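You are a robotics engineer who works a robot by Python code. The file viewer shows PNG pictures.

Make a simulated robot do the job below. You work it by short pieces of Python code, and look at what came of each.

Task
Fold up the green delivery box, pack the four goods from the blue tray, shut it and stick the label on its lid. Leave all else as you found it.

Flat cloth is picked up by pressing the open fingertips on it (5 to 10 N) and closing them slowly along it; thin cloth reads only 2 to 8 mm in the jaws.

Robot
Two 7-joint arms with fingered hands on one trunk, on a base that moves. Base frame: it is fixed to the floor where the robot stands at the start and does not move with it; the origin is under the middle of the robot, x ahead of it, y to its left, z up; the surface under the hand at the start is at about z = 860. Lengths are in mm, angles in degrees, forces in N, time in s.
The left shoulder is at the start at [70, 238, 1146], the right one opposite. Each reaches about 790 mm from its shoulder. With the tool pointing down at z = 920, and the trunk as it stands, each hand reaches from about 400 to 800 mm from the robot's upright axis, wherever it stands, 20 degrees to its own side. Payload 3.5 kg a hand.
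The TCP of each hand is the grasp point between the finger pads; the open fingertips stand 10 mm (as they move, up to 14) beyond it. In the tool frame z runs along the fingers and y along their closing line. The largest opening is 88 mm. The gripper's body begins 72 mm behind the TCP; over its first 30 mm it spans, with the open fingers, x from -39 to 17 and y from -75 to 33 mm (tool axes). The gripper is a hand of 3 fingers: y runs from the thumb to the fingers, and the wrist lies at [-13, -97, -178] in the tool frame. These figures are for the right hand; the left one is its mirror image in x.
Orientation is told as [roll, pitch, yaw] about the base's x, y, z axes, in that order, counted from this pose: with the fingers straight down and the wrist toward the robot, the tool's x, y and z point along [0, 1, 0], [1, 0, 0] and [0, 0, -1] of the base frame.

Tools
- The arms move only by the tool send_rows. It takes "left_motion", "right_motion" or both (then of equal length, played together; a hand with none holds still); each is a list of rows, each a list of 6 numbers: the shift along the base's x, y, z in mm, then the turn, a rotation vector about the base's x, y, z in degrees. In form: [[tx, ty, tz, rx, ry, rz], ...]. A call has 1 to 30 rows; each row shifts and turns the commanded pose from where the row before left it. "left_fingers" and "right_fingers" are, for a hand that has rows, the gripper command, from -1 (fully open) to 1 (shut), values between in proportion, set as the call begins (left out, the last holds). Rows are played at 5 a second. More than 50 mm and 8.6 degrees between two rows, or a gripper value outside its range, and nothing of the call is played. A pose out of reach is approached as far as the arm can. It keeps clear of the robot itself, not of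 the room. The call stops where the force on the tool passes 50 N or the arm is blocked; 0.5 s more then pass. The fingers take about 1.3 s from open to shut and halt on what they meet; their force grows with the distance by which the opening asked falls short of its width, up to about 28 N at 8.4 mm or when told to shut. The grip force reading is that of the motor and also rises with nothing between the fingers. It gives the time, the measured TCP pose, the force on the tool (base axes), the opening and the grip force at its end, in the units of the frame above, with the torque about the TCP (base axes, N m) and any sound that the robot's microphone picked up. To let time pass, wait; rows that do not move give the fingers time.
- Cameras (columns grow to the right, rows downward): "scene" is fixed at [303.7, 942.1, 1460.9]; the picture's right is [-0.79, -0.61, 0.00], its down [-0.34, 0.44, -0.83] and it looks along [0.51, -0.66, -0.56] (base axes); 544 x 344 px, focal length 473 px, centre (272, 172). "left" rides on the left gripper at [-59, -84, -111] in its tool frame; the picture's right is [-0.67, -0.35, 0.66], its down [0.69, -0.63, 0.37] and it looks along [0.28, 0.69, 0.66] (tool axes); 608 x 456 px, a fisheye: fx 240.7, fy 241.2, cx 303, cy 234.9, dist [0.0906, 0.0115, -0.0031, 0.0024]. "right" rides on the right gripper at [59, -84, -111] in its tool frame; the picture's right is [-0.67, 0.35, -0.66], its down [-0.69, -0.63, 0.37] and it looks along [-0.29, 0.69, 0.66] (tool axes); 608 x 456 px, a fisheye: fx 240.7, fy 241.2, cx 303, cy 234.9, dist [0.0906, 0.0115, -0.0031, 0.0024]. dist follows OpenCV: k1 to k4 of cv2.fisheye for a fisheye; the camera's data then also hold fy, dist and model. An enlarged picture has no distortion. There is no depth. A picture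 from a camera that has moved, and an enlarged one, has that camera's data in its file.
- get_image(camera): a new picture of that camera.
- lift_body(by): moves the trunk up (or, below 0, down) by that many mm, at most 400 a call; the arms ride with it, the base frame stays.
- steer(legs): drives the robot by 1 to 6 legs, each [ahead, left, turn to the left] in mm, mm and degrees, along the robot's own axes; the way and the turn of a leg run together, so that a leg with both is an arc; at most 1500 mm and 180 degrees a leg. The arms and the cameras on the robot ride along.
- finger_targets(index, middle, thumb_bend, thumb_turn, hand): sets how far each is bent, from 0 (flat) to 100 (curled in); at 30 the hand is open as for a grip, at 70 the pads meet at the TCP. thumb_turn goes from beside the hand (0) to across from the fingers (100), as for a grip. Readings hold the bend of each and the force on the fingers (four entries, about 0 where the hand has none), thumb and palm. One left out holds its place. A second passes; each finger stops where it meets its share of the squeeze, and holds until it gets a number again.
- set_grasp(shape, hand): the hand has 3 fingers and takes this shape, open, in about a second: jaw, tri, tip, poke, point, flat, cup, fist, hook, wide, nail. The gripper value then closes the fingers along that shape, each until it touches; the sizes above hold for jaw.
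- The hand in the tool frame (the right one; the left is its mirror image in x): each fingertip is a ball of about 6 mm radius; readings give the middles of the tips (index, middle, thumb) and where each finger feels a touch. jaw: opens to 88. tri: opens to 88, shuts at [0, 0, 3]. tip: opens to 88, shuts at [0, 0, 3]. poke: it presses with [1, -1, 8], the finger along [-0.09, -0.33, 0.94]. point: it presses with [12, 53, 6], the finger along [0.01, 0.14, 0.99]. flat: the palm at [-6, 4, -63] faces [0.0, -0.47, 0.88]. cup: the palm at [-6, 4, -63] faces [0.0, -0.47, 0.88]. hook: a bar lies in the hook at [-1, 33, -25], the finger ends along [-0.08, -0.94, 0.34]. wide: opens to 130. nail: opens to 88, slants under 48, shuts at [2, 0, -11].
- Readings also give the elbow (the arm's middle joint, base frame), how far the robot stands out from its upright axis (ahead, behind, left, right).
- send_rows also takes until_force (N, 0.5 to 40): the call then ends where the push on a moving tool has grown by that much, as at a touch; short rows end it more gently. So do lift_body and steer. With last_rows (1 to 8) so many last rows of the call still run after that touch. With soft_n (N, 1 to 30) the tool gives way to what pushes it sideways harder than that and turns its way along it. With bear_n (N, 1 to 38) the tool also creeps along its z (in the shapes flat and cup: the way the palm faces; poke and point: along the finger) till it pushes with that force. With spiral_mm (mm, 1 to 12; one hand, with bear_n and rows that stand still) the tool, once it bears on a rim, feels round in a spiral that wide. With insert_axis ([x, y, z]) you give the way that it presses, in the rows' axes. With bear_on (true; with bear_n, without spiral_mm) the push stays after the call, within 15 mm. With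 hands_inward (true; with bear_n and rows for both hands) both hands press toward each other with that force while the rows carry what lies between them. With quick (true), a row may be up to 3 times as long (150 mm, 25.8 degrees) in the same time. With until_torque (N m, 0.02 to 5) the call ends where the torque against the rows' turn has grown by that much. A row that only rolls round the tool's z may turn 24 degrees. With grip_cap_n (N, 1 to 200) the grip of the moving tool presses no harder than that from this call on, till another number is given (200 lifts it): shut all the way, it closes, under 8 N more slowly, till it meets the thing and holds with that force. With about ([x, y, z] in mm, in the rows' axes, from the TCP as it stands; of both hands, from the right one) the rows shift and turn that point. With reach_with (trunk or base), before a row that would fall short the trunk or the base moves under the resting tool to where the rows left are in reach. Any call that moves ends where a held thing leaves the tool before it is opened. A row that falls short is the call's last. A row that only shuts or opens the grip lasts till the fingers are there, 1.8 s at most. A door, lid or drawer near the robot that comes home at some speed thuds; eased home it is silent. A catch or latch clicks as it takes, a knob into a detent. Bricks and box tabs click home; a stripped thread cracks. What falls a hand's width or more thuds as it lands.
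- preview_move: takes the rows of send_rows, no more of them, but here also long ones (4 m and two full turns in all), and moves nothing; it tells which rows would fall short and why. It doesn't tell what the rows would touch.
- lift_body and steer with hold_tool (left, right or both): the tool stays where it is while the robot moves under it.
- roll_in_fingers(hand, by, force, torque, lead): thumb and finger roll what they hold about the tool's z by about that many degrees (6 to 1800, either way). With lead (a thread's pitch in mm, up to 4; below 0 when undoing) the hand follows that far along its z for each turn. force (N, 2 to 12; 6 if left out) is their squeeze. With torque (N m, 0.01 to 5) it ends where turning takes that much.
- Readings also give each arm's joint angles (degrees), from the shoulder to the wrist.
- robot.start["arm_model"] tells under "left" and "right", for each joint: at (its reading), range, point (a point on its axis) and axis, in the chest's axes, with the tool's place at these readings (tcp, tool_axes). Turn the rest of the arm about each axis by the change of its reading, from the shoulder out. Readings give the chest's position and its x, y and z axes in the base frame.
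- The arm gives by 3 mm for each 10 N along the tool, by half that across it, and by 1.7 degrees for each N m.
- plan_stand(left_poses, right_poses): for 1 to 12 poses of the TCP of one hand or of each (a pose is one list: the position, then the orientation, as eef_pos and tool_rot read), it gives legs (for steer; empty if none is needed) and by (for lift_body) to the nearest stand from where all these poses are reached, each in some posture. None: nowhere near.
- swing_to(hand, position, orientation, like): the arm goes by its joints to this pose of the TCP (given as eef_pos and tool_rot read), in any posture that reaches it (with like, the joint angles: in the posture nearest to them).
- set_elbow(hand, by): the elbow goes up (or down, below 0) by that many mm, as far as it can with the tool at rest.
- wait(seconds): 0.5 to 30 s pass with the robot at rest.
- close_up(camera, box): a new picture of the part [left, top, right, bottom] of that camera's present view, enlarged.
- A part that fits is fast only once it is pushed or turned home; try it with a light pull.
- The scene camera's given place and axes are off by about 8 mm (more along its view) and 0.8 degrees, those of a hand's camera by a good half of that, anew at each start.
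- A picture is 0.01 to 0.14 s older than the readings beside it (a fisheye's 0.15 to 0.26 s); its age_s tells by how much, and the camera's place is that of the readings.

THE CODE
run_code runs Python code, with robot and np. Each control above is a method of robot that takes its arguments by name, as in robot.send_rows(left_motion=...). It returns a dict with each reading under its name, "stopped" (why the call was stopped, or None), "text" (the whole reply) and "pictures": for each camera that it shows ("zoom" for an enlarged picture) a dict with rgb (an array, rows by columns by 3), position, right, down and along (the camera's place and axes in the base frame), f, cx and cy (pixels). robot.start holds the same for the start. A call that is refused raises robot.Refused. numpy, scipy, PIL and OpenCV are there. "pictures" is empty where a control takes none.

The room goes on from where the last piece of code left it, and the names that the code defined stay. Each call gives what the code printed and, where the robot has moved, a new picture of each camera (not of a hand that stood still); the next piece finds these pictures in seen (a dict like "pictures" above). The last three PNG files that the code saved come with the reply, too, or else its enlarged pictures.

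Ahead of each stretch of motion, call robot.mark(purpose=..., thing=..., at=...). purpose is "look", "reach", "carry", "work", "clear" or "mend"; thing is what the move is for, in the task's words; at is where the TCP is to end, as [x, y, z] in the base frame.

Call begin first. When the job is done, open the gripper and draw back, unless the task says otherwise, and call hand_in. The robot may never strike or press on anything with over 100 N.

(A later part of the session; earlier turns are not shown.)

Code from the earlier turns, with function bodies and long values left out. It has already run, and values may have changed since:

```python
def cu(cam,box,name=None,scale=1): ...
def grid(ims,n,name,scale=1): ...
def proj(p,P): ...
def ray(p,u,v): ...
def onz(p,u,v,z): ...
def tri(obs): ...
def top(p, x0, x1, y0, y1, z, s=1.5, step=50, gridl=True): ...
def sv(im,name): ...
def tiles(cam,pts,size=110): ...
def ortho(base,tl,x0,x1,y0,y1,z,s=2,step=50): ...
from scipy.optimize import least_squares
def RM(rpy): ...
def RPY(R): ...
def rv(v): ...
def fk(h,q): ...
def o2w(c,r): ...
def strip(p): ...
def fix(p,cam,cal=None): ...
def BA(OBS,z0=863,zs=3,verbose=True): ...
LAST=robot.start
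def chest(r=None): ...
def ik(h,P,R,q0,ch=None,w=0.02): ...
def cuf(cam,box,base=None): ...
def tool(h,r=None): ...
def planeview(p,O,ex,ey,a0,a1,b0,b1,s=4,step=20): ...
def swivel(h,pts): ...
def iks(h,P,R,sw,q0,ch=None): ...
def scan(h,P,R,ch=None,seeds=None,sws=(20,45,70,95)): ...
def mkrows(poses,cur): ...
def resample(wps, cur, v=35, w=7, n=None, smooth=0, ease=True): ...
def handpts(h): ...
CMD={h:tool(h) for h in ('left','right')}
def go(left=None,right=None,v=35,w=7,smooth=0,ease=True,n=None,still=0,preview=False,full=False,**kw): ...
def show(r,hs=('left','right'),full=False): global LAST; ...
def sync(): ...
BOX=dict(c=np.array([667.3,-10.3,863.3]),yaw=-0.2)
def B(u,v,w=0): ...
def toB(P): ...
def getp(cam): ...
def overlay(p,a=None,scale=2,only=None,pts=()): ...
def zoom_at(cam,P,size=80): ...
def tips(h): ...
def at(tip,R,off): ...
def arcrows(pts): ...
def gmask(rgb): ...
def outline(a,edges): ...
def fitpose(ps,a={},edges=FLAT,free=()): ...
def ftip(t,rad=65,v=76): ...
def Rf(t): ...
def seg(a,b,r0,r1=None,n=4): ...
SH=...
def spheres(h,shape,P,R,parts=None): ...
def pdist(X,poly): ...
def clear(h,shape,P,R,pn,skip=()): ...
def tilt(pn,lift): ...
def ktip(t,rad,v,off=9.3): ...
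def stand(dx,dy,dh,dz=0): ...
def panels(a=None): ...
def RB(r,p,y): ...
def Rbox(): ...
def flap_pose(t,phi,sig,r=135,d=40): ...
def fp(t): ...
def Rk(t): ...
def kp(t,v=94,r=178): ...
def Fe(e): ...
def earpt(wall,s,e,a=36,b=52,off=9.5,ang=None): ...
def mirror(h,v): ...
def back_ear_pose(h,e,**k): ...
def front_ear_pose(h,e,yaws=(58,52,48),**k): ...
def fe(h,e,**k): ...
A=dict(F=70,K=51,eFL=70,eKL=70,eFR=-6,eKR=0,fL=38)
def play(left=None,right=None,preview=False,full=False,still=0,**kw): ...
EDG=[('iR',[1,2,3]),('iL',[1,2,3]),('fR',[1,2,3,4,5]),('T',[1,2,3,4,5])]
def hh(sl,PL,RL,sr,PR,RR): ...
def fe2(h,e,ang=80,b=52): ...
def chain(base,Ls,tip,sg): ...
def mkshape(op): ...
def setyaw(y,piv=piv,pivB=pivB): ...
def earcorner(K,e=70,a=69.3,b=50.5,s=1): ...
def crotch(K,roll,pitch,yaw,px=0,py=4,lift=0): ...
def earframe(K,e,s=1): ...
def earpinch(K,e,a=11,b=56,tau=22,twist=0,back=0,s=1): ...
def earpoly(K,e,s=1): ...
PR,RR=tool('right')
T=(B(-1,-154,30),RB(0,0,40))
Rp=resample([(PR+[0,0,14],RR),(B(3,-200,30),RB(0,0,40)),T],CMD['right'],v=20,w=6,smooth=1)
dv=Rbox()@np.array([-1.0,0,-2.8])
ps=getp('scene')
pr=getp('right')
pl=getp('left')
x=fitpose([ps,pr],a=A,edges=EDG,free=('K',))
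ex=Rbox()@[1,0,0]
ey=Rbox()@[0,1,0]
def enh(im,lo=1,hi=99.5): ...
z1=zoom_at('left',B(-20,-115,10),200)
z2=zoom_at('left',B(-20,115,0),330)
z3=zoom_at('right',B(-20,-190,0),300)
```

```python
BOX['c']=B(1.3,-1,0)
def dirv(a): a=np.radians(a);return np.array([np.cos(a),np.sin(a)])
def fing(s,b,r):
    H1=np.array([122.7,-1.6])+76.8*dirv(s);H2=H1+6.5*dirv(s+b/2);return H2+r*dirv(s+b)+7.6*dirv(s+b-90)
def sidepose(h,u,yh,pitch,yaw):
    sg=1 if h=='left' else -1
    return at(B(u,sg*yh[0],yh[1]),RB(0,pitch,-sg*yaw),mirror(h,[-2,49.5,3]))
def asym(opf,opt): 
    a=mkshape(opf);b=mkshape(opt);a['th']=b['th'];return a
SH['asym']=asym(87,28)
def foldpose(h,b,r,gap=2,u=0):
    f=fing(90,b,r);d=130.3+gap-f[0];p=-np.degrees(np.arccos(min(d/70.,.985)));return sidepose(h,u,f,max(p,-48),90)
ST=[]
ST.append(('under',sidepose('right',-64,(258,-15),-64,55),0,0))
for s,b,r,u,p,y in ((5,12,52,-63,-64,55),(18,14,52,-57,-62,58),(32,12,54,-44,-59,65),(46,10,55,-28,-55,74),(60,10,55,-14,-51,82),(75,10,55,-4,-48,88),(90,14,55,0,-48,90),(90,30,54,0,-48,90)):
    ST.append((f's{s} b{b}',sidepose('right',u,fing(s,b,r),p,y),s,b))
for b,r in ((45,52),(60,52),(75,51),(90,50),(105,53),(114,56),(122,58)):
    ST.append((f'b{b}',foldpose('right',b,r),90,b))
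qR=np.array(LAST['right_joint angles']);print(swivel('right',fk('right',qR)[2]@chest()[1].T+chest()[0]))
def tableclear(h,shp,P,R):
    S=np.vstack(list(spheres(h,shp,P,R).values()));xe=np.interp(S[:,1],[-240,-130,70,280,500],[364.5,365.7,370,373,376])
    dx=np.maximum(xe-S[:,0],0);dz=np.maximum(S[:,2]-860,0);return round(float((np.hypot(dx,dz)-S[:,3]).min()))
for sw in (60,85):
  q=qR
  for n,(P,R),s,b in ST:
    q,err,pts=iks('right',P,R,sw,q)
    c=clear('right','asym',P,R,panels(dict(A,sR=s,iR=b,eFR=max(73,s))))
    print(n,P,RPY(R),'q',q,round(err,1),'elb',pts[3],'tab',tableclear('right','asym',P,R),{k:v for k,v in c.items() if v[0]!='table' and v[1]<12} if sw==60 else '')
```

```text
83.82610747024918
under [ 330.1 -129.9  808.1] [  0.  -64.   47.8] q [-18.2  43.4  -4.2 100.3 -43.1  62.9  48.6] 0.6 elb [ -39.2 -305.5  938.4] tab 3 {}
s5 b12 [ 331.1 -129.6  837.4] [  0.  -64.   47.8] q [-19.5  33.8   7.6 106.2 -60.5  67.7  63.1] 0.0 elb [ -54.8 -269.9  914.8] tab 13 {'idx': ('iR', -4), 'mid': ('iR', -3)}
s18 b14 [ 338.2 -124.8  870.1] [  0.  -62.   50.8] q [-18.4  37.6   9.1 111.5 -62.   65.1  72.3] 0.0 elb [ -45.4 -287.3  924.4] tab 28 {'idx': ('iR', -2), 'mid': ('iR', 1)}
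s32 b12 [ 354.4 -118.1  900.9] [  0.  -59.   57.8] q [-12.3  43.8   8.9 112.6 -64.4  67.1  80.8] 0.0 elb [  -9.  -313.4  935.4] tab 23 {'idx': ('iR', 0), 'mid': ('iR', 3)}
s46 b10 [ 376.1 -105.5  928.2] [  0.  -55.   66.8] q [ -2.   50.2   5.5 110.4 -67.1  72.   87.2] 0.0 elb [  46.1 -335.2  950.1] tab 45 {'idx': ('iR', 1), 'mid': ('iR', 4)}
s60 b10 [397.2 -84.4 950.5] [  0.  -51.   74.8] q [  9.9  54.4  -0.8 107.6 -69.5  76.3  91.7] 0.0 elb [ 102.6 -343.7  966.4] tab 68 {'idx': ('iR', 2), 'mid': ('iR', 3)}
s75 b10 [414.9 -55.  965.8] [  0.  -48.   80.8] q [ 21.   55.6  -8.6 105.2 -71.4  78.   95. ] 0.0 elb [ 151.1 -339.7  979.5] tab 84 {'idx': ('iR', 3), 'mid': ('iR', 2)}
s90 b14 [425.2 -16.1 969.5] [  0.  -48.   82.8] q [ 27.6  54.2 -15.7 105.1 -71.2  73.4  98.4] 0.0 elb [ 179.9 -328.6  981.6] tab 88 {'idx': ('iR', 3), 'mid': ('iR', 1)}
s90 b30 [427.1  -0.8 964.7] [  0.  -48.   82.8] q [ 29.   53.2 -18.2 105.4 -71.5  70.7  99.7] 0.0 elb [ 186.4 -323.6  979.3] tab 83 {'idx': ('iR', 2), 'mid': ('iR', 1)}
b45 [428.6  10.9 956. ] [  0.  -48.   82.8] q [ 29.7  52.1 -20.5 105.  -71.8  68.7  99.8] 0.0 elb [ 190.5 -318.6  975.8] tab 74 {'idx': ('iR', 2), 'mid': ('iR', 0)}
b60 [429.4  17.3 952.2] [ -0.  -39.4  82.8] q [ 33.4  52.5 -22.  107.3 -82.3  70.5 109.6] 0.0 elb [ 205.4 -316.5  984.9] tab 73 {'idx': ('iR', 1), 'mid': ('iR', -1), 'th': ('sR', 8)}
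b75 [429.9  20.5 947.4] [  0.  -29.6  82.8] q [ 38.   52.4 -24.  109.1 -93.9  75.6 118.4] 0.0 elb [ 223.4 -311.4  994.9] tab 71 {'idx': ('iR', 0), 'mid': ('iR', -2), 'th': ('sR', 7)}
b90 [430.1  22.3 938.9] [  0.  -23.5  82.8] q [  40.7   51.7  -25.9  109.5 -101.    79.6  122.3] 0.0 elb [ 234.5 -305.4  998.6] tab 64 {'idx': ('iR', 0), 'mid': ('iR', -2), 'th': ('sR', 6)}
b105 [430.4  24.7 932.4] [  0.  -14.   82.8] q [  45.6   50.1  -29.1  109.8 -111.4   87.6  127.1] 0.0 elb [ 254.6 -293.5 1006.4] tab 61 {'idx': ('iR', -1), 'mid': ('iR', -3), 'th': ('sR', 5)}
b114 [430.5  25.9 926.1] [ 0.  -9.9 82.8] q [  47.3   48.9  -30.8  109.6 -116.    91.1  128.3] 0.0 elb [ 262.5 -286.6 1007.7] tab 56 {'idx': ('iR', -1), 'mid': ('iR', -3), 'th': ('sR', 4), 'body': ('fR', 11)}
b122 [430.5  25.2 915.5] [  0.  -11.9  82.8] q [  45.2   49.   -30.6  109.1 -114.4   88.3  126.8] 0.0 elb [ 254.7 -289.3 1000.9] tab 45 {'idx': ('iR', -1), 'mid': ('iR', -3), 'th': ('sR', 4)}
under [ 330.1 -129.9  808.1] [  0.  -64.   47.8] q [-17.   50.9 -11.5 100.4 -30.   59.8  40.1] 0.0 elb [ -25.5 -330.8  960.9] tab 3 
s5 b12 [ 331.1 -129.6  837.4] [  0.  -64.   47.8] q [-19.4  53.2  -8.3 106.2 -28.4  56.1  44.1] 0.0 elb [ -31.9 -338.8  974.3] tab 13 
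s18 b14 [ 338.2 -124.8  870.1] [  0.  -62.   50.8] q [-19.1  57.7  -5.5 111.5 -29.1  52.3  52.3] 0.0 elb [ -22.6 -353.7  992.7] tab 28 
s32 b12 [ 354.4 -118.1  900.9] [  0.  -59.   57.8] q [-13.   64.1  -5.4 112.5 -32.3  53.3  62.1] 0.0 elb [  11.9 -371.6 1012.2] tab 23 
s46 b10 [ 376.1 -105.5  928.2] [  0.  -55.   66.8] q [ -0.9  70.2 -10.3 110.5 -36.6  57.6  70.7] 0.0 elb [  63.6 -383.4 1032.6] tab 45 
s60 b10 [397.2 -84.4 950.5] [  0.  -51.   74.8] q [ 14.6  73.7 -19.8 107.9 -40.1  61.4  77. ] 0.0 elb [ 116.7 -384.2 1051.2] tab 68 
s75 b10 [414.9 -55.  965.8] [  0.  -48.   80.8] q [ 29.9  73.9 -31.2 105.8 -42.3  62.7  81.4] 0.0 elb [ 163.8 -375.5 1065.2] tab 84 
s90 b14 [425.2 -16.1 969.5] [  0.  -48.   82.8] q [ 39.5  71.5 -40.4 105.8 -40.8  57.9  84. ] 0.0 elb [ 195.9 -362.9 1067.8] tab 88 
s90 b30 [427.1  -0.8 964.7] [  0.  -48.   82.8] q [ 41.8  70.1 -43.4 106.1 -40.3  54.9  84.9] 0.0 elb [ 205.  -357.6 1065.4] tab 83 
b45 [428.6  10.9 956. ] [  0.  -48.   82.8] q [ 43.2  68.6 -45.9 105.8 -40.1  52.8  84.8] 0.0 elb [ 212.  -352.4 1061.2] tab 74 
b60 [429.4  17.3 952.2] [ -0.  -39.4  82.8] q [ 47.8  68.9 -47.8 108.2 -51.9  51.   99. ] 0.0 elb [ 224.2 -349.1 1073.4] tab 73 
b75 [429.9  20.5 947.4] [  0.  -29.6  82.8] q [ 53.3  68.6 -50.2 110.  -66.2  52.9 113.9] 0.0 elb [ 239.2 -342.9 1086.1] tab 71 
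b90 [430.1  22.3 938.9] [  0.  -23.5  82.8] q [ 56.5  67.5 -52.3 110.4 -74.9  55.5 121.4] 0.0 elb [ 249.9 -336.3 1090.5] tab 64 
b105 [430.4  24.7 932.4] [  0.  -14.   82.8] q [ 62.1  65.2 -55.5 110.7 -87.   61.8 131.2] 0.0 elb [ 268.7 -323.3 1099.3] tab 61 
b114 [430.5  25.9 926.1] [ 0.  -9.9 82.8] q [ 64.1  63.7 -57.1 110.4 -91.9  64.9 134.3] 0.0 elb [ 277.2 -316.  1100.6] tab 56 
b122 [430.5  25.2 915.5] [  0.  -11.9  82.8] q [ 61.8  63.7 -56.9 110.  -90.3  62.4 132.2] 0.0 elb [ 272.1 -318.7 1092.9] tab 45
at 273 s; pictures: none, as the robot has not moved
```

```python
def track(h,poses,sw,q0,every=1,lab=None):
    q=np.array(q0,float);out=[]
    for i,(P,R) in enumerate(poses):
        s_=sw[i] if hasattr(sw,'__len__') else sw
        q,err,pts=iks(h,P,R,s_,q);out.append(q)
        if i%every==0 or i==len(poses)-1: print(i,P,RPY(R),'q',q.round(),round(err,1),'elb',pts[3].round())
    return out
CMD['right']=tool('right');PR,RR=CMD['right']
U0=ST[0][1]
TR=[(B(-6,-205,42),RB(0,-4,44)),(B(-75,-262,48),RB(0,-20,56)),(B(-140,-280,5),RB(0,-46,58)),(U0[0]+[-30,-8,0],U0[1]),U0]
tp=resample(TR,CMD['right'],v=30,w=7.5,smooth=1)
for P,R in tp:
    c=clear('right','o88',P,R,panels(A));print(toB(P),tableclear('right','o88',P,R),{k:v for k,v in c.items() if v[0]!='table' and v[1]<25})
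sp=resample([s[1] for s in ST[1:]],U0,v=14,w=5,ease=False)
print(len(tp),len(sp))
_=track('right',tp+sp,75,qR,2)
play(right=tp,preview=True)
```

```text
[  -4.5 -174.5   36.8] 26 {'idx': ('eKR', 15), 'mid': ('sR', 22)}
[  -9.9 -197.4   40.4] 32 {}
[ -24.9 -219.3   43.4] 38 {}
[ -46.1 -238.1   45.5] 45 {}
[ -67.6 -254.2   45. ] 50 {}
[ -87.3 -264.5   38.6] 49 {}
[-105.7 -270.5   27.7] 48 {}
[-123.  -275.5   15.5] 53 {}
[-132.4 -280.3    0. ] 56 {}
[-127.8 -285.   -21.2] 47 {}
[-114.5 -287.4  -41.6] 33 {}
[ -98.3 -285.   -52.6] 18 {}
[ -83.3 -279.8  -55.2] 3 {}
13 29
0 [421.5 -35.3 900.1] [-0.  -0.8 33.8] q [ 41.  65. -36. 127.  86. -80.  57.] 0.0 elb [ 213. -346. 1047.]
2 [395.6 -77.2 906.7] [ 0.3 -8.1 39.8] q [ 20.  70. -17. 132.  89. -69.  36.] 0.0 elb [ 139. -376. 1042.]
4 [ 348.8 -106.5  908.3] [  0.2 -18.5  47.6] q [ -6.  68.   5. 135. 100. -58.   5.] 0.0 elb [  44. -383. 1031.]
6 [ 309.  -117.9  891. ] [  0.1 -32.3  49.6] q [-25.  57.  13. 134. 116. -49. -31.] 0.0 elb [ -44. -356. 1009.]
8 [ 281.3 -124.3  863.3] [ -0.  -46.7  50.7] q [-32.  46.  11. 125. 140. -55. -65.] 0.0 elb [ -93. -315.  982.]
10 [ 298.2 -133.5  821.7] [ -0.1 -61.   48.4] q [-25.  41.   3. 107. 164. -64. -90.] 0.0 elb [ -75. -297.  948.]
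12 [ 330.1 -129.9  808.1] [ -0.  -64.   47.8] q [-18.  38.   1. 100. 164. -67. -90.] 0.0 elb [ -46. -285.  922.]
14 [ 331.1 -129.6  835.6] [ -0.  -64.   47.8] q [-20.  40.   2. 106. 164. -63. -89.] 0.0 elb [ -51. -296.  934.]
16 [ 336.5 -126.   862.3] [ -0.  -62.5  50.1] q [-20.  46.   2. 110. 164. -58. -86.] 0.0 elb [ -42. -317.  951.]
18 [ 347.1 -121.2  887. ] [ -0.1 -60.4  54.7] q [-16.  52.   2. 112. 164. -57. -81.] 0.0 elb [ -19. -339.  969.]
20 [ 361.1 -114.2  909.4] [ -0.1 -57.8  60.6] q [-10.  58.  -0. 112. 164. -59. -74.] 0.0 elb [  15. -357.  985.]
22 [ 377.2 -104.4  929.3] [ -0.  -54.8  67.2] q [ -2.  62.  -4. 110. 164. -62. -67.] 0.0 elb [  56. -368.  999.]
24 [392.8 -88.9 945.8] [ -0.1 -51.8  73.1] q [  8.  65.  -9. 108. 164. -65. -61.] 0.0 elb [  96. -372. 1012.]
26 [406.4 -69.1 958.5] [ -0.1 -49.4  77.9] q [ 18.  67. -16. 107. 163. -67. -57.] 0.0 elb [ 133. -369. 1023.]
28 [417.3 -45.8 966.7] [  0.  -48.   81.2] q [ 27.  67. -23. 106. 162. -67. -55.] 0.0 elb [ 164. -363. 1030.]
30 [424.3 -19.3 969.2] [ -0.  -48.   82.6] q [ 32.  65. -28. 106. 161. -63. -55.] 0.0 elb [ 185. -355. 1031.]
32 [428.    5.6 959.9] [ -0.  -48.   82.8] q [ 36.  63. -33. 106. 158. -59. -56.] 0.0 elb [ 199. -346. 1027.]
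34 [429.3  16.4 952.7] [  0.  -40.5  82.8] q [ 40.  63. -36. 108. 147. -58. -46.] 0.0 elb [ 213. -341. 1035.]
36 [429.8  20.1 947.9] [ -0.  -30.7  82.8] q [ 45.  63. -38. 109. 136. -61. -31.] 0.0 elb [ 230. -336. 1047.]
38 [430.2  23.  937.2] [  0.  -20.9  82.8] q [ 50.  61. -41. 110. 127. -66. -18.] 0.0 elb [ 248. -326. 1054.]
40 [430.5  25.6 927.8] [  0.  -11.1  82.8] q [ 55.  59. -45. 110. 121. -74.  -6.] 0.0 elb [ 269. -311. 1061.]
41 [430.5  25.2 915.5] [ -0.  -11.9  82.8] q [ 54.  59. -45. 110. 120. -72.  -9.] 0.0 elb [ 265. -312. 1054.]
13 rows: every row is in reach
right fingertips at the last pose, as now bent (base frame): [[340.0, -111.0, 837.0], [350.0, -121.0, 837.0], [322.0, -139.0, 772.0]]
at 273 s; pictures: scene
```

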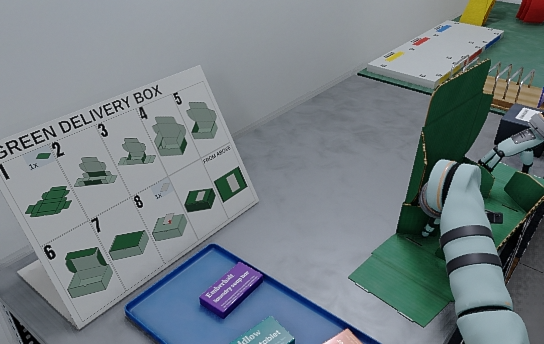

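```python
def boxd(S,lo,hi): return np.linalg.norm(np.maximum(np.maximum(np.array(lo)-S[:,:3],S[:,:3]-np.array(hi)),0),axis=1)-S[:,3]
def dispclear(h,shp,P,R,elb=None):
    S=np.vstack(list(spheres(h,shp,P,R).values()));w=P+R@mirror(h,[-13,-97,-178]);S=np.vstack([S,np.r_[w,50]])
    if elb is not None: S=np.vstack([S,[np.r_[w+(elb-w)*t,45] for t in np.linspace(0,1,8)]])
    return round(float(boxd(S,[391,-343,860],[499,-226,930]).min())),round(float(boxd(S,[356,-326,926],[470,-247,932]).min()))
ST=[('under',sidepose('right',-63,(257,-15),-62,55),0,0)]
for s,b,r,u,p,y in ((5,12,52,-63,-62,55),(18,14,52,-63,-60,55),(32,12,54,-57,-54,56),(46,10,55,-43,-46,62),(60,10,55,-25,-42,72),(75,10,55,-9,-42,83),(90,14,55,0,-45,90),(90,30,54,0,-46,90)):
    ST.append((f's{s} b{b}',sidepose('right',u,fing(s,b,r),p,y),s,b))
for b,r in ((45,52),(60,52),(75,51),(90,50),(105,53),(114,56),(122,58)):
    ST.append((f'b{b}',foldpose('right',b,r),90,b))
q=np.array([-18,38,1,100,160,-67,-90.])
for n,(P,R),s,b in ST[:11]:
    q,err,pts=iks('right',P,R,60,q)
    c=clear('right','asym',P,R,panels(dict(A,sR=s,iR=b,eFR=max(73,s))))
    print(n,P,'q',q.round(),round(err,1),'tab',tableclear('right','asym',P,R),'disp',dispclear('right','asym',P,R,pts[3]),{k:v for k,v in c.items() if v[0]!='table' and v[1]<12})
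U0=ST[0][1]
TR=[(B(-6,-205,42),RB(0,-4,44)),(B(-75,-262,48),RB(0,-20,56)),(B(-138,-280,5),RB(0,-46,58)),(U0[0]+[-32,-8,0],U0[1])]
tp=resample(TR,CMD['right'],v=32,w=8,smooth=1)
print([dispclear('right','o88',*p) for p in tp],[tableclear('right','o88',*p) for p in tp])
```

```text
under [ 330.3 -130.1  809.2] q [-18.  33.   6. 102. 155. -69. -81.] 0.0 tab 2 disp (76, 91) {}
s5 b12 [ 330.2 -130.6  838.4] q [-20.  34.   8. 108. 154. -67. -77.] 0.0 tab 13 disp (76, 73) {'idx': ('iR', -5), 'mid': ('iR', -4)}
s18 b14 [ 330.3 -123.9  871.2] q [-22.  36.  11. 116. 149. -61. -71.] 0.0 tab 37 disp (80, 55) {'idx': ('iR', -3), 'mid': ('iR', 1)}
s32 b12 [ 335.7 -115.4  903.9] q [-21.  41.  13. 124. 138. -56. -56.] 0.0 tab 41 disp (74, 45) {'idx': ('iR', -2), 'mid': ('iR', 3)}
s46 b10 [ 352.2 -103.6  934.1] q [-13.  49.  14. 127. 130. -59. -37.] 0.0 tab 57 disp (63, 46) {'idx': ('iR', -1), 'mid': ('iR', 4)}
s60 b10 [378.4 -84.5 956.8] q [  2.  55.   7. 122. 134. -67. -30.] 0.0 tab 77 disp (65, 61) {'idx': ('iR', 0), 'mid': ('iR', 4)}
s75 b10 [405.9 -56.3 970. ] q [ 18.  57.  -5. 113. 143. -74. -32.] 0.0 tab 90 disp (73, 62) {'idx': ('iR', 2), 'mid': ('iR', 3)}
s90 b14 [425.  -17.6 971.6] q [ 29.  55. -15. 106. 147. -74. -37.] 0.0 tab 91 disp (57, 47) {'idx': ('iR', 3), 'mid': ('iR', 1)}
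s90 b30 [427.   -1.9 966.1] q [ 30.  54. -18. 106. 146. -71. -39.] 0.0 tab 85 disp (49, 40) {'idx': ('iR', 2), 'mid': ('iR', 1)}
b45 [428.6  10.9 956. ] q [ 30.  52. -20. 105. 146. -69. -42.] 0.0 tab 74 disp (36, 28) {'idx': ('iR', 2), 'mid': ('iR', 0)}
b60 [429.4  17.3 952.2] q [ 33.  53. -22. 107. 137. -71. -31.] 0.0 tab 73 disp (55, 45) {'idx': ('iR', 1), 'mid': ('iR', -1), 'th': ('sR', 8)}
[(133, 151), (111, 128), (89, 103), (78, 82), (77, 68), (84, 63), (97, 69), (112, 81), (113, 91), (108, 98), (102, 102)] [27, 33, 39, 47, 50, 48, 49, 52, 48, 39, 33]
at 273 s; pictures: none, as the robot has not moved
```

```python
robot.mark(purpose='reach',thing='right side panel of the green delivery box (under its overhanging corner)',at=[float(x) for x in U0[0]])
r=play(right=tp,full=True)
r=show(robot.finger_targets(hand='right',index=30,middle=30,thumb_bend=56.5),full=True)
print(tips('right'),CMD['right'][0])
ps=getp('scene');pr=getp('right');pl=getp('left')
sv(overlay(pr,A,2),'r.png');sv(overlay(pl,A,2,only=('eKR','base','eFR')),'l.png')
```

```text
t 276.4 stopped None
  right [300.7, -136.1, 807.8] [-0.3, -62.0, 48.1] F [-0.3, 0.2, 0.5] w 58.7 gf 0.0 ff [0.1, 0.1, 0.1, 0.0, 0.0, 0.0] touch None
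     q [-23.5, 54.6, -15.8, 103.4, -15.2, 61.3, 16.9] elbow [-49.8, -341.8, 989.3] jaw bend [43.0, 43.0, 44.0, 99.0] tips [[5.0, 35.9, 2.7], [-8.8, 36.1, 3.2], [0.0, -37.0, 1.7]]
   base [0.9, 138.5, -0.0] chest [15.2, 136.9, 1146.1] [-223.0, 231.0]
t 277.5 stopped None
  left [495.3, 218.5, 873.3] [2.4, -2.8, -58.1] F [1.0, 1.6, 17.2] w 0.0 gf 27.1 ff [18.3, 12.2, 0.1, 0.1, 30.6, 0.1] touch [[-5.3, 1.6, 2.1], [11.4, 0.8, 3.3], [0.0, -2.2, 1.8]]
     q [42.7, 34.8, -30.3, 107.9, 79.3, -87.5, 18.8] elbow [259.8, 508.2, 951.5] jaw bend [71.0, 71.0, 71.0, 100.0] tips [[-4.6, 3.1, 2.2], [10.9, 3.9, 2.5], [-0.1, -5.0, 1.9]]
  right [300.6, -136.1, 807.8] [-0.3, -62.0, 48.1] F [0.1, 0.4, 0.2] w 54.4 gf 0.1 ff [0.0, 0.0, 0.1, 0.0, 0.0, 0.1] touch None
     q [-23.5, 54.6, -15.8, 103.5, -15.2, 61.3, 16.9] elbow [-48.4, -339.1, 983.0] fingers bend [32.0, 30.0, 51.0, 99.0] tips [[4.6, 46.2, 3.5], [-7.7, 50.8, 3.9], [2.2, -22.9, 1.5]]
   base [0.9, 138.5, -0.0] chest [15.2, 136.9, 1146.1] [-223.0, 231.0]
[[ 316.9 -112.8  844.6]
 [ 328.8 -118.   846.9]
 [ 290.4 -142.7  788.2]] [ 298.3 -138.1  809.2]
at 278 s; pictures: scene, right, r.png, l.png
```

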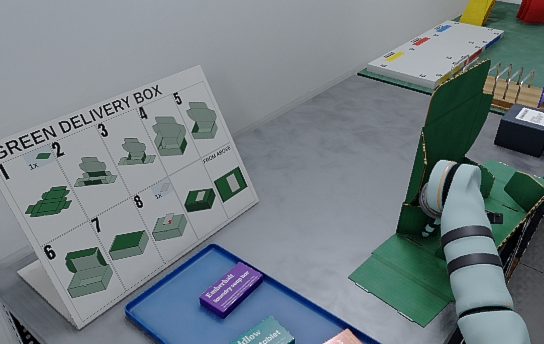

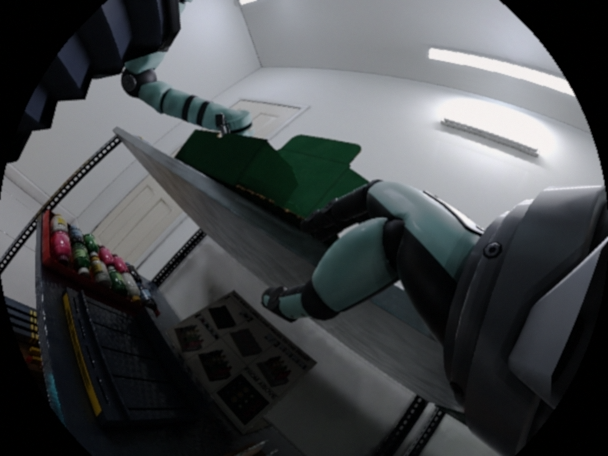

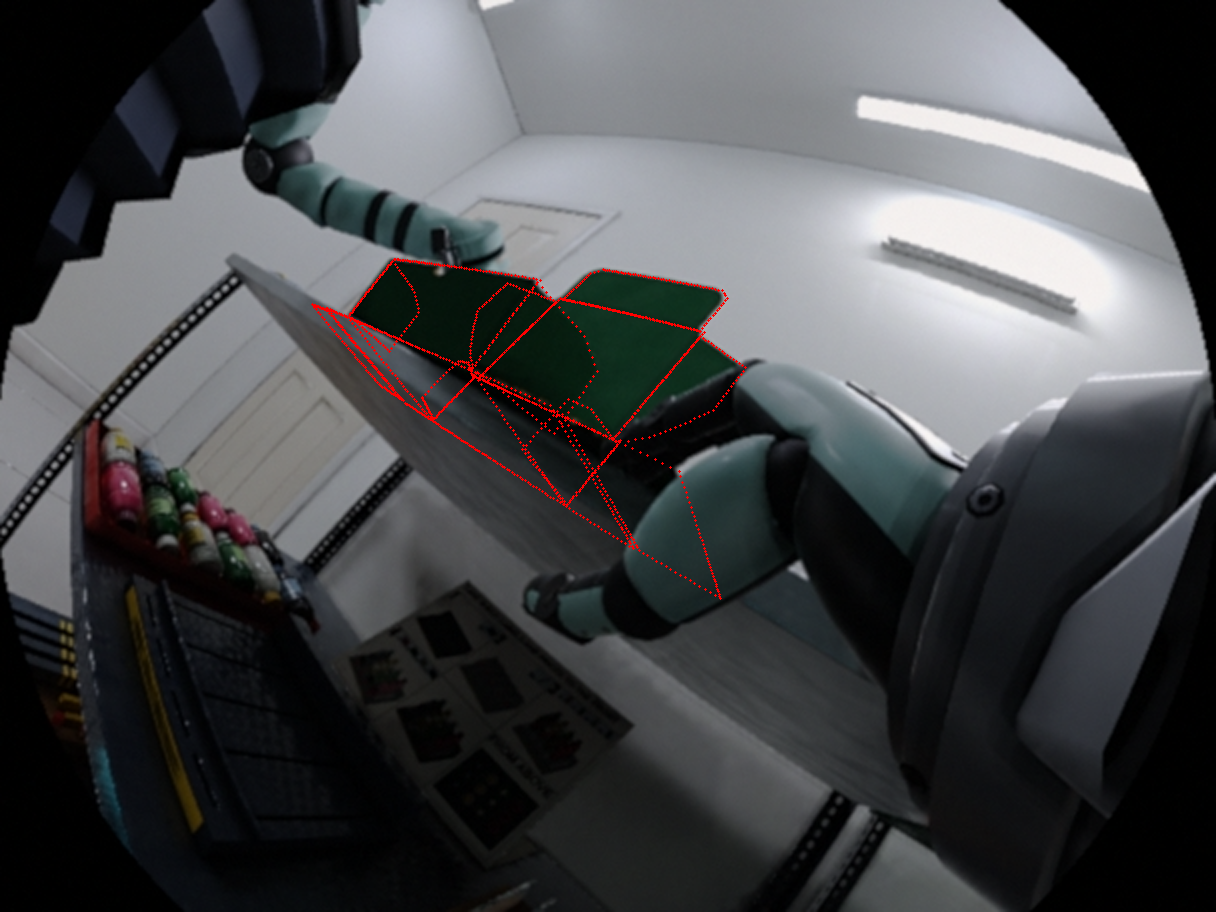

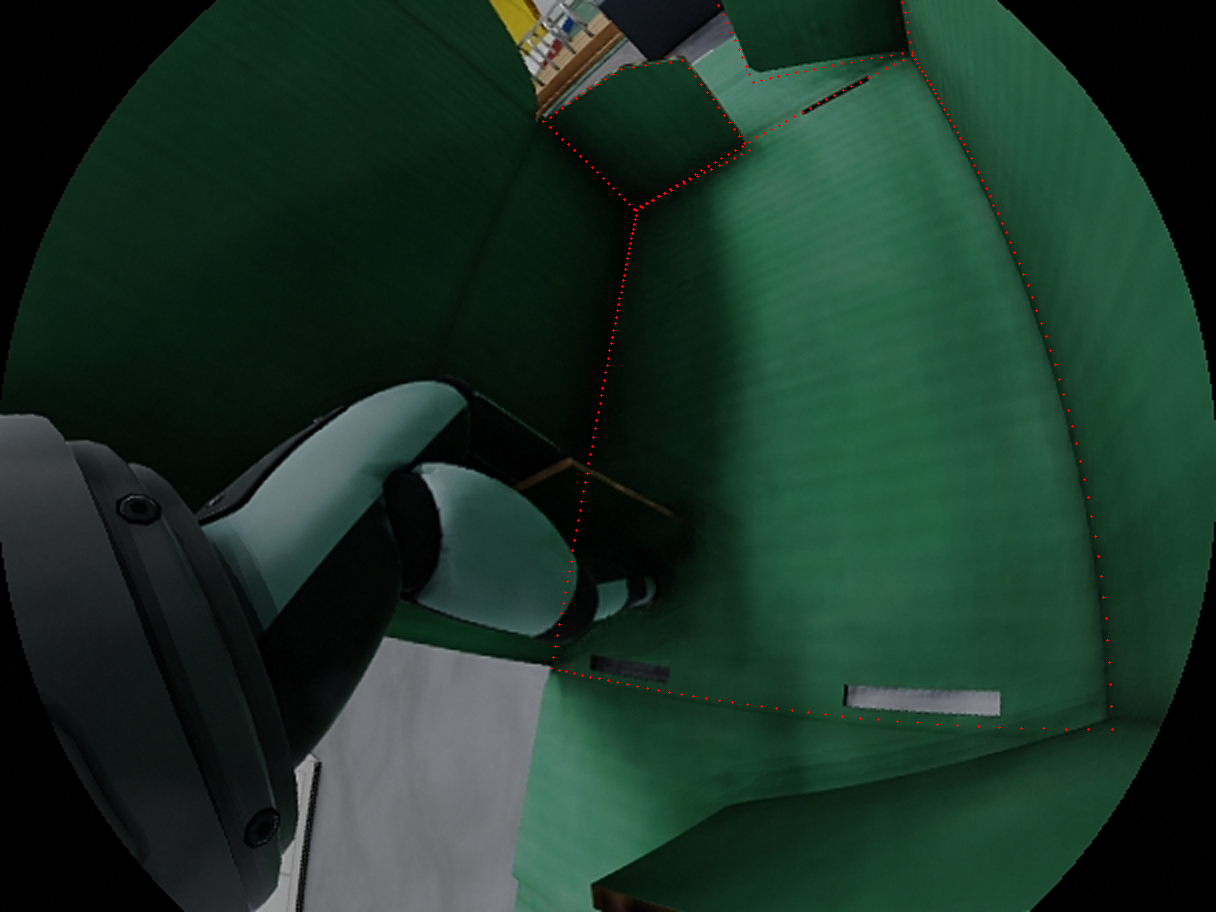

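```python
CMD['right']=tool('right')
dx=np.array([-2.,0,0])
wp=[(U0[0]+dx+[0,0,-1],U0[1])]
Rp=resample(wp,CMD['right'],n=3,ease=False)
wp=[(ST[1][1][0]+dx,ST[1][1][1]),ST[2][1],ST[3][1]]
Rp+=resample(wp,Rp[-1],v=12,w=5)
robot.mark(purpose='work',thing='right side wall of the green delivery box (raise it)',at=[float(x) for x in Rp[-1][0]])
r=play(right=Rp,full=True);show(r,('left',))
ps=getp('scene');pr=getp('right');pl=getp('left')
Aa=dict(A,sR=32,iR=12)
sv(overlay(pr,Aa,2),'r.png');sv(overlay(pl,Aa,2,only=('eKR','base','eFR','sR','iR')),'l.png');sv(overlay(ps,Aa,2),'s.png')
```

```text
t 280.6 stopped None
  right [335.6, -116.8, 903.6] [0.7, -54.2, 48.3] F [-1.0, -0.8, -0.8] w 54.7 gf 0.9 ff [0.0, 0.9, 0.0, 0.0, 0.0, 0.0] touch [None, [-10.4, 51.4, 7.1], None]
     q [-26.9, 68.2, -4.8, 125.4, -1.3, 34.3, 32.8] elbow [-27.6, -376.6, 1047.3] fingers bend [32.0, 34.0, 54.0, 99.0] tips [[4.7, 47.5, 3.1], [-9.2, 44.5, 5.2], [2.2, -22.9, 1.5]]
   base [0.9, 138.5, -0.0] chest [15.4, 136.7, 1146.1] [-223.0, 231.0]
t 280.6 stopped None
  left [495.4, 218.4, 873.2] [2.4, -2.8, -58.0] F [1.0, 1.1, 16.0] w 0.0 gf 27.7 ff [19.8, 11.3, 0.0, 0.1, 33.5, 0.0] touch [[-5.1, 0.6, 1.9], [11.0, 1.0, 2.0], [-0.2, -3.6, 2.9]]
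at 281 s; pictures: scene, right, r.png, l.png, s.png
```

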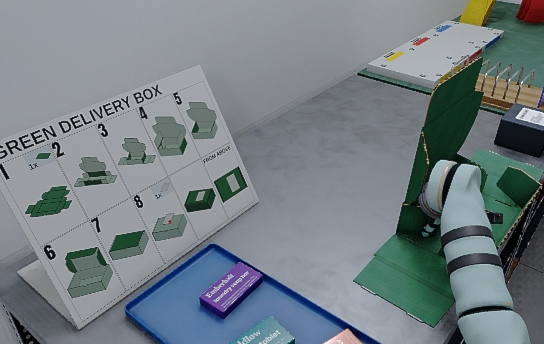

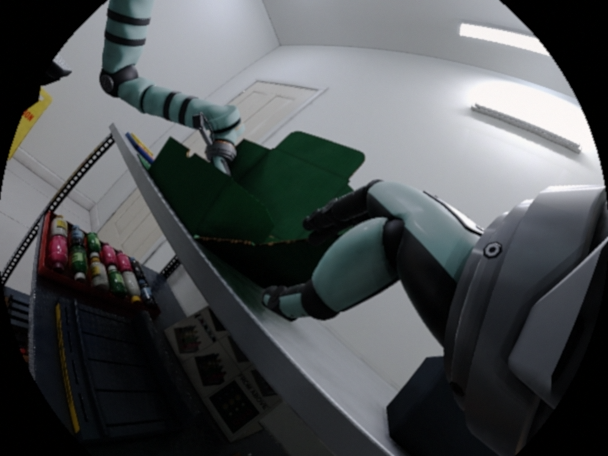

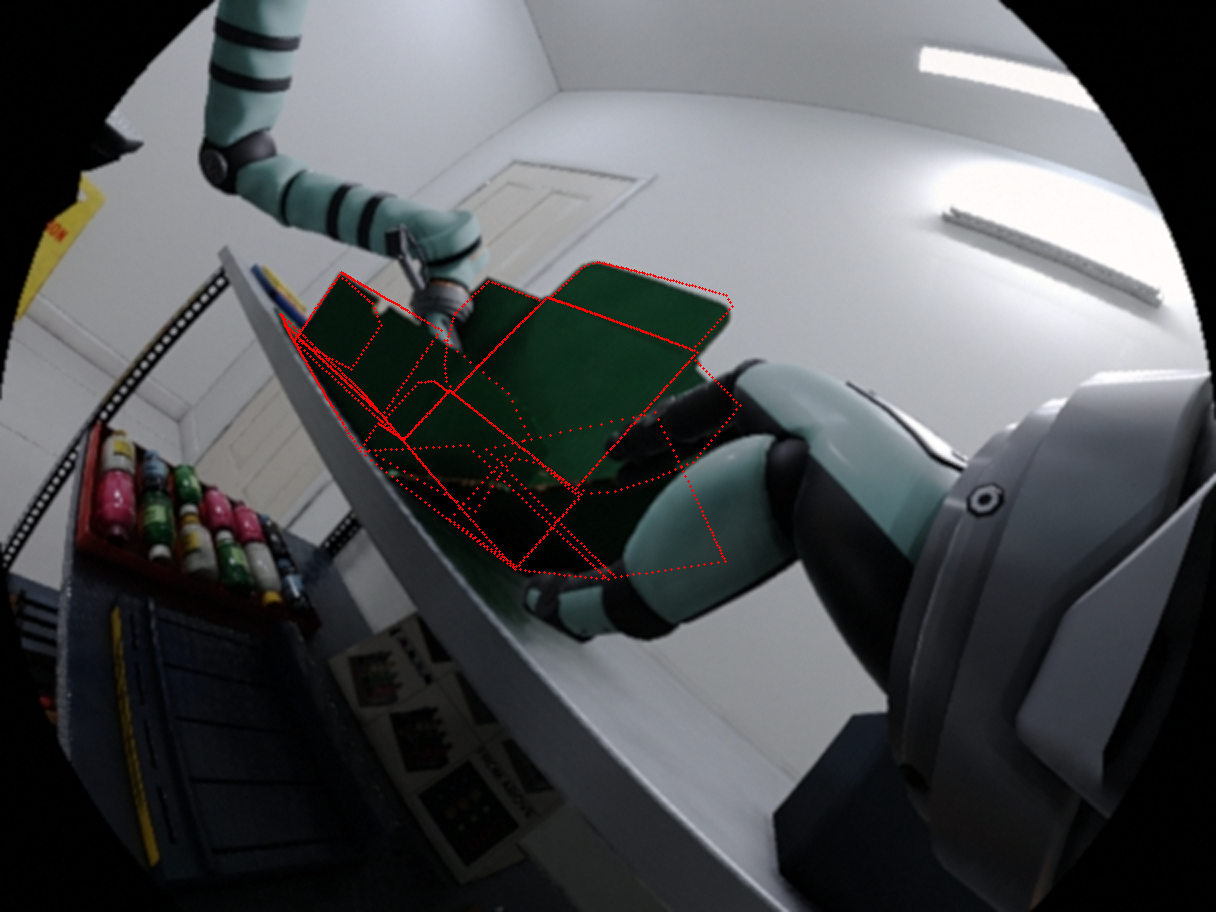

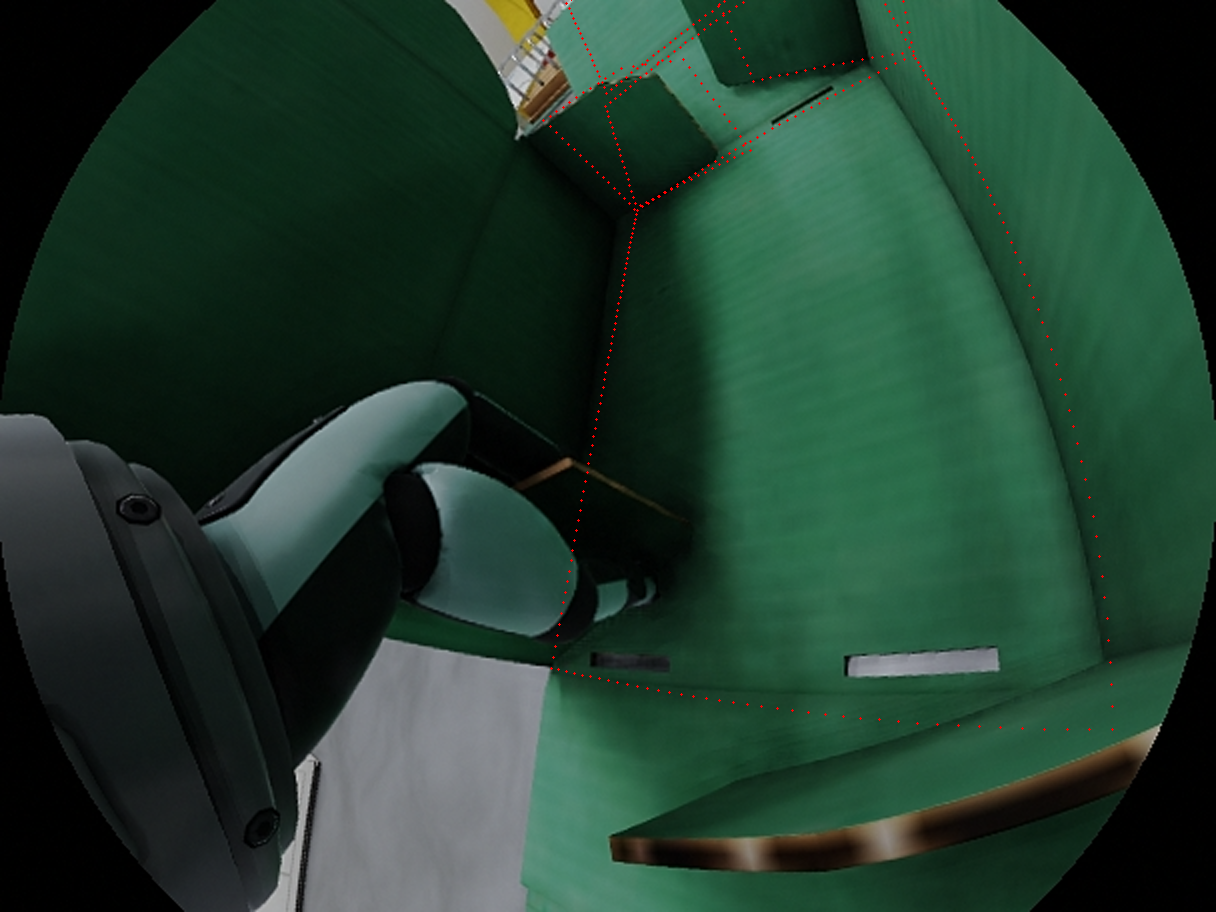

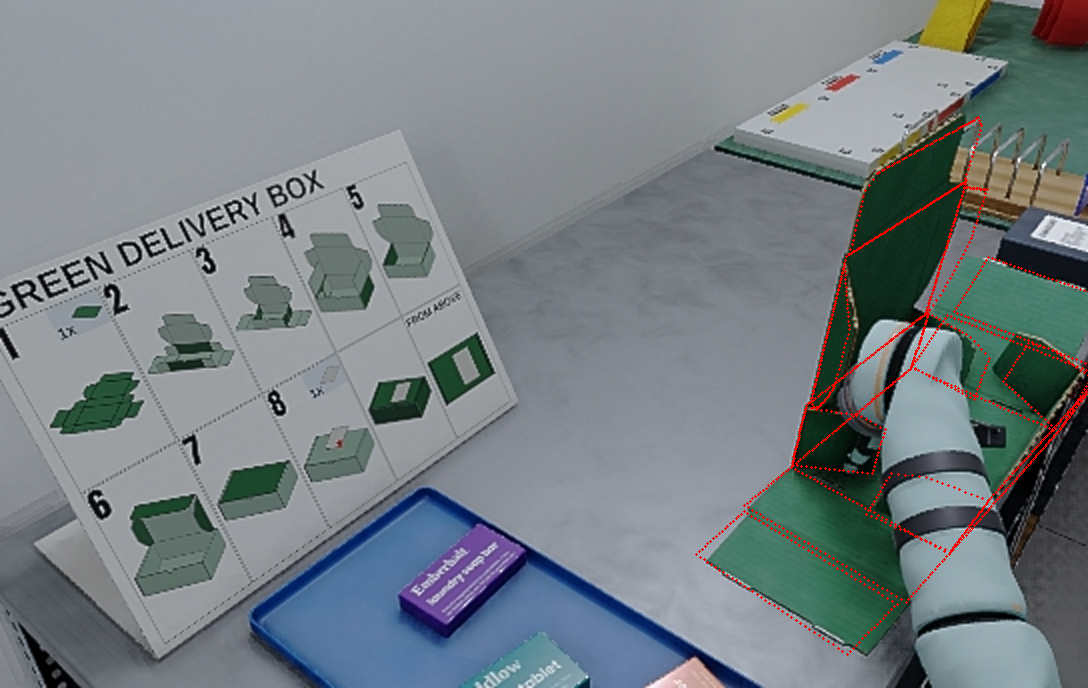

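```python
HV=122.7
def slotpts(s): return [B(u,s*v,0) for u,v in ((-59,114),(-25.5,114),(-25.5,119),(-59,119),(25.5,114),(59,114),(59,119),(25.5,119))]
def fitpts(obs,free=(),a=None):
    a=dict(a or {})
    def res(x):
        BOX['c'][:2]=x[:2];BOX['yaw']=x[2];a.update(zip(free,x[3:]))
        return np.concatenate([proj(p,f(a))-np.array(uv) for p,f,uv in obs])
    s=least_squares(res,np.r_[BOX['c'][:2],BOX['yaw'],[a[k] for k in free]],loss='soft_l1');res(s.x)
    print('pose',s.x.round(2).tolist(),'res',np.round(s.fun,1).tolist());return a
px=lambda u,v:((u+.5)/2-.5,(v+.5)/2-.5)
obs=[(pl,lambda a:B(-59,116.5),px(999,659)),(pl,lambda a:B(-25.5,116.5),px(846,666)),(pl,lambda a:B(25.5,116.5),px(669,663)),(pl,lambda a:B(59,116.5),px(591,659)),
     (pl,lambda a:B(-59,-116.5),px(832,88)),(pl,lambda a:B(-25.5,-116.5),px(772,124))]
_=fitpts(obs)
Aa=dict(A,sR=26,iR=8)
x=fitpose([ps],a=Aa,edges=[('iL',[1,2,3]),('T',[1,2,3,4,5]),('iR',[1,2])],free=('K','sR'))
print([toB(t) for t in tips('right')])
PR,RR=tool('right');print(toB(PR+RR@[-10.4,51.4,7.1]))
z=zoom_at('right',tips('right')[1],130);sv(enh(z['rgb']),'a.png')
sv(overlay(pr,dict(Aa,sR=x[4]),2,only=('sR','iR','eFR','base')),'r.png')
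```

```text
pose [455.75, 131.21, -3.33] res [-0.3, -0.6, -0.6, -0.1, 1.0, 0.5, 0.2, 0.2, 1.3, 0.8, 0.3, 0.9]
pose [454.69, 130.7, -3.19, 91.92, 29.44] inliers 96 of 103
[array([ -87. , -225.3,   74.2]), array([ -76.1, -232.9,   68.9]), array([-116.6, -263. ,   22.5])]
[ -71.4 -228.9   72.6]
at 281 s; pictures: a.png, r.png
```

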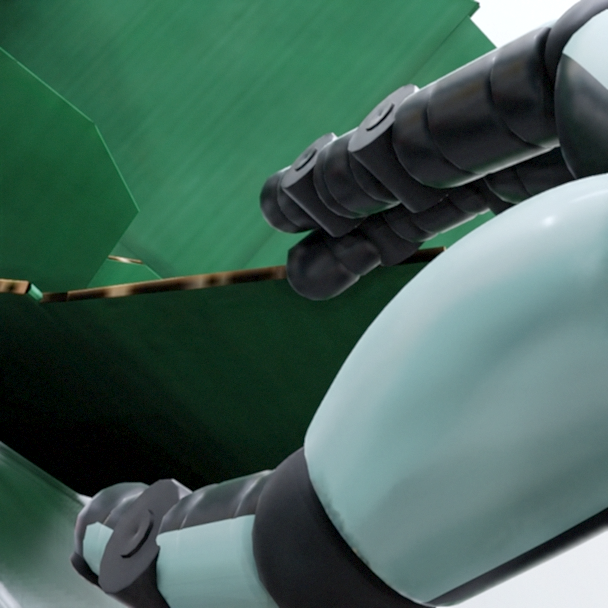

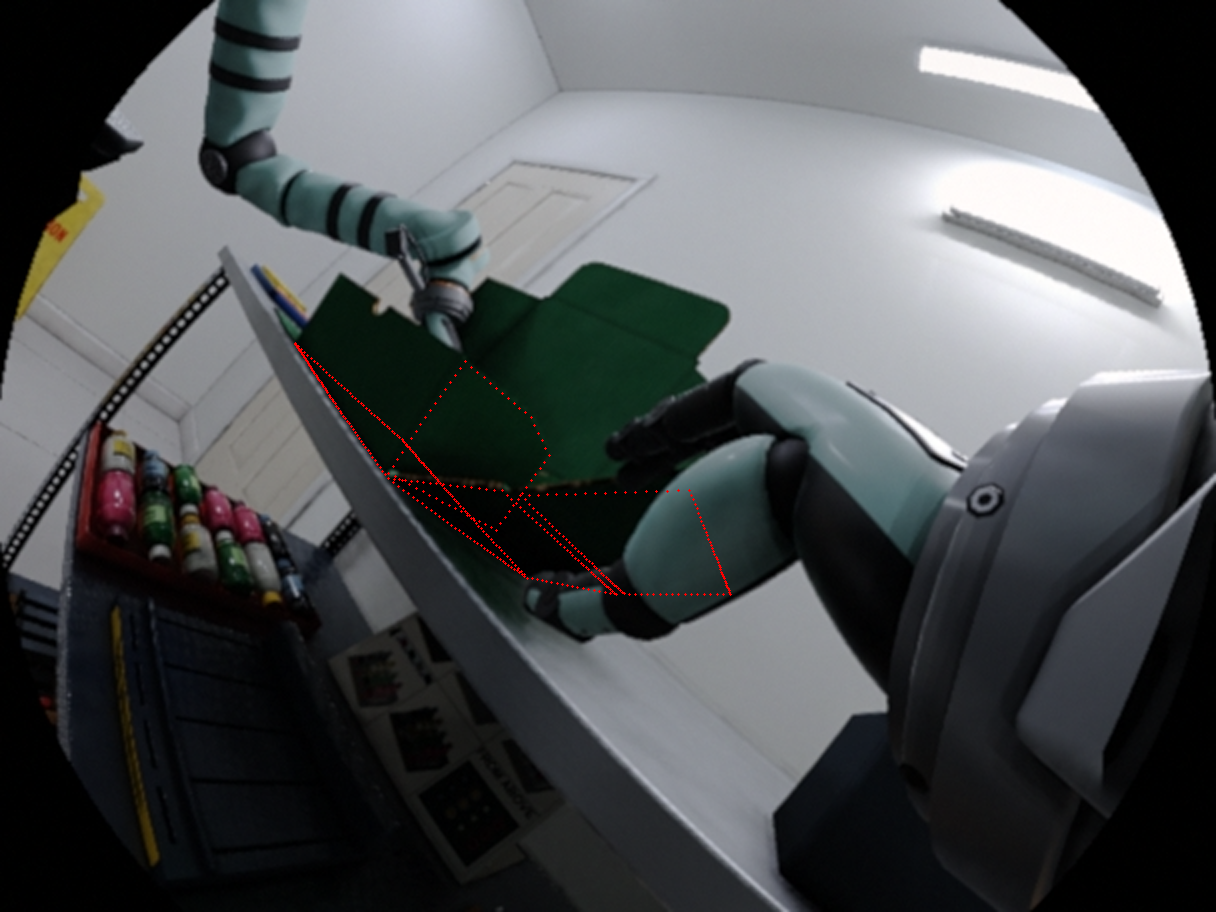

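```python
BOX['c'][:2]=[455.5,131.0];BOX['yaw']=-3.3
PR,RR=tool('right');CMD['right']=(PR,RR)
C=PR+RR@[-10.4,51.4,7.1];rad=Rbox()@np.array([0,-np.cos(np.radians(38)),np.sin(np.radians(38))]);ex=Rbox()@[1,0,0]
tipm=tips('right')[1]
for sg in (1,-1): print(sg,toB(C+rv(rad*22*sg)@(tipm-C)),toB(tipm))
sg=1 if toB(C+rv(rad*22)@(tipm-C))[0]>toB(tipm)[0] else -1
wp=[(C+rv(rad*a*sg)@(PR-C)+ex*d,rv(rad*a*sg)@RR) for a,d in ((4,1.2),(10,2.2),(17,3.2),(23,4))]
for P,R in wp:
    print(P,RPY(Rbox().T@R),[toB(P+R@t) for t in np.array(LAST['right_fingertips'])],tableclear('right','asym',P,R),dispclear('right','asym',P,R))
play(right=wp,preview=True)
```

```text
1 [ -74.  -234.3   67.8] [ -76.4 -233.4   68.9]
-1 [ -78.1 -232.1   70.6] [ -76.4 -233.4   68.9]
[ 339.6 -118.4  901.8] [ -3.8 -56.   57.8] [array([ -86.4, -226.5,   73.4]), array([ -74.8, -233.6,   68.6]), array([-111.3, -265.4,   20.2])] 35 (67, 37)
[ 345.2 -120.6  899.5] [-11.5 -58.2  68. ] [array([ -85.5, -227.5,   72.1]), array([ -73.2, -233.9,   68.3]), array([-103.4, -267.8,   17.1])] 28 (57, 26)
[ 351.9 -122.7  897.2] [-21.9 -59.7  81.1] [array([ -84.5, -228.7,   70.5]), array([ -71.4, -234.1,   68. ]), array([ -94. , -270.1,   14.2])] 19 (45, 13)
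[ 357.8 -124.2  895.8] [-31.2 -59.9  92.9] [array([ -83.5, -229.8,   69.2]), array([ -69.9, -234.3,   67.8]), array([ -85.6, -271.5,   12.5])] 14 (34, 2)
4 rows: every row is in reach
right fingertips at the last pose, as now bent (base frame): [[354.0, -95.0, 933.0], [363.0, -100.0, 937.0], [356.0, -133.0, 874.0]]
at 281 s; pictures: scene
```

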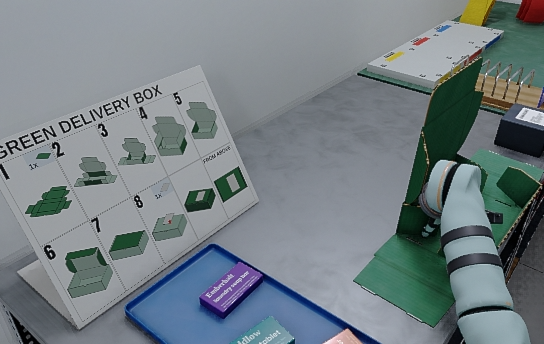

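```python
W=PR+RR@[-13,-97,-178];axw=(C-W)/np.linalg.norm(C-W)
n38=Rbox()@np.array([0,np.sin(np.radians(38)),np.cos(np.radians(38))])
TP=np.array(LAST['right_fingertips'])
for a in (-35,-25,-15,0,15):
    Rr=rv(axw*a);P,R=C+Rr@(PR-C),Rr@RR;T_=[P+R@t for t in TP]
    sh=P+R@[-10,46,-20]
    print(a,RPY(Rbox().T@R),'rel contact (u,n): idx',np.round([(T_[0]-C)@ex,(T_[0]-C)@n38],1),'mid',np.round([(T_[1]-C)@ex,(T_[1]-C)@n38],1),'shaft',np.round([(sh-C)@ex,(sh-C)@n38],1),'thumb',toB(T_[2]),tableclear('right','asym',P,R),dispclear('right','asym',P,R))
```

```text
-35 [-52.  -44.2  94.4] rel contact (u,n): idx [-14.2  -4.4] mid [-2.5 -6.6] shaft [-18.2  -0.9] thumb [ -88.4 -281.5   20.5] 22 (72, 43)
-25 [-39.6 -49.5  84.9] rel contact (u,n): idx [-15.1  -2.1] mid [-3.1 -6.4] shaft [-16.5  -0.8] thumb [ -96.6 -276.4   19. ] 25 (72, 43)
-15 [-24.6 -53.1  72.8] rel contact (u,n): idx [-15.6   0.2] mid [-3.8 -6.1] shaft [-14.7  -1. ] thumb [-104.9 -271.2   19.1] 30 (73, 43)
0 [  0.7 -54.2  51.6] rel contact (u,n): idx [-15.6   3.5] mid [-4.7 -5.5] shaft [-11.9  -2. ] thumb [-116.8 -263.6   22.5] 41 (74, 44)
15 [ 24.2 -50.   32.3] rel contact (u,n): idx [-14.8   6.3] mid [-5.5 -4.7] shaft [-9.1 -3.6] thumb [-127.6 -256.5   29.5] 53 (74, 45)
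at 281 s; pictures: none, as the robot has not moved
```

```python
wp=[(C+rv(axw*a)@(PR-C)+ex*d,rv(axw*a)@RR) for a,d in ((-3,1.0),(-9,1.8),(-15,2.5),(-21,3.1),(-27,3.6),(-30,4))]
robot.mark(purpose='mend',thing='right side wall of the green delivery box (get the fingertip under its edge)',at=[float(x) for x in wp[-1][0]])
r=play(right=wp,full=True)
print([toB(t) for t in tips('right')])
pr=getp('right');z=zoom_at('right',tips('right')[1],150);sv(enh(z['rgb']),'a.png')
```

```text
t 282.4 stopped None
  right [353.1, -128.2, 898.8] [-46.5, -47.0, 87.1] F [-0.4, 0.4, 0.2] w 55.6 gf 0.1 ff [0.0, 0.1, 0.0, 0.0, 0.0, 0.0] touch None
     q [-24.1, 62.3, -3.1, 121.2, -16.0, 40.7, 13.1] elbow [-33.4, -367.4, 1022.9] fingers bend [31.0, 30.0, 54.0, 99.0] tips [[5.4, 47.9, 3.1], [-9.7, 50.0, 2.7], [2.2, -22.9, 1.5]]
   base [0.9, 138.5, -0.0] chest [15.4, 136.9, 1146.1] [-223.0, 231.0]
[array([ -85.1, -226.3,   64.8]), array([ -73.3, -232.3,   72.4]), array([ -90.3, -279.2,   17.8])]
at 282 s; pictures: scene, right, a.png
```

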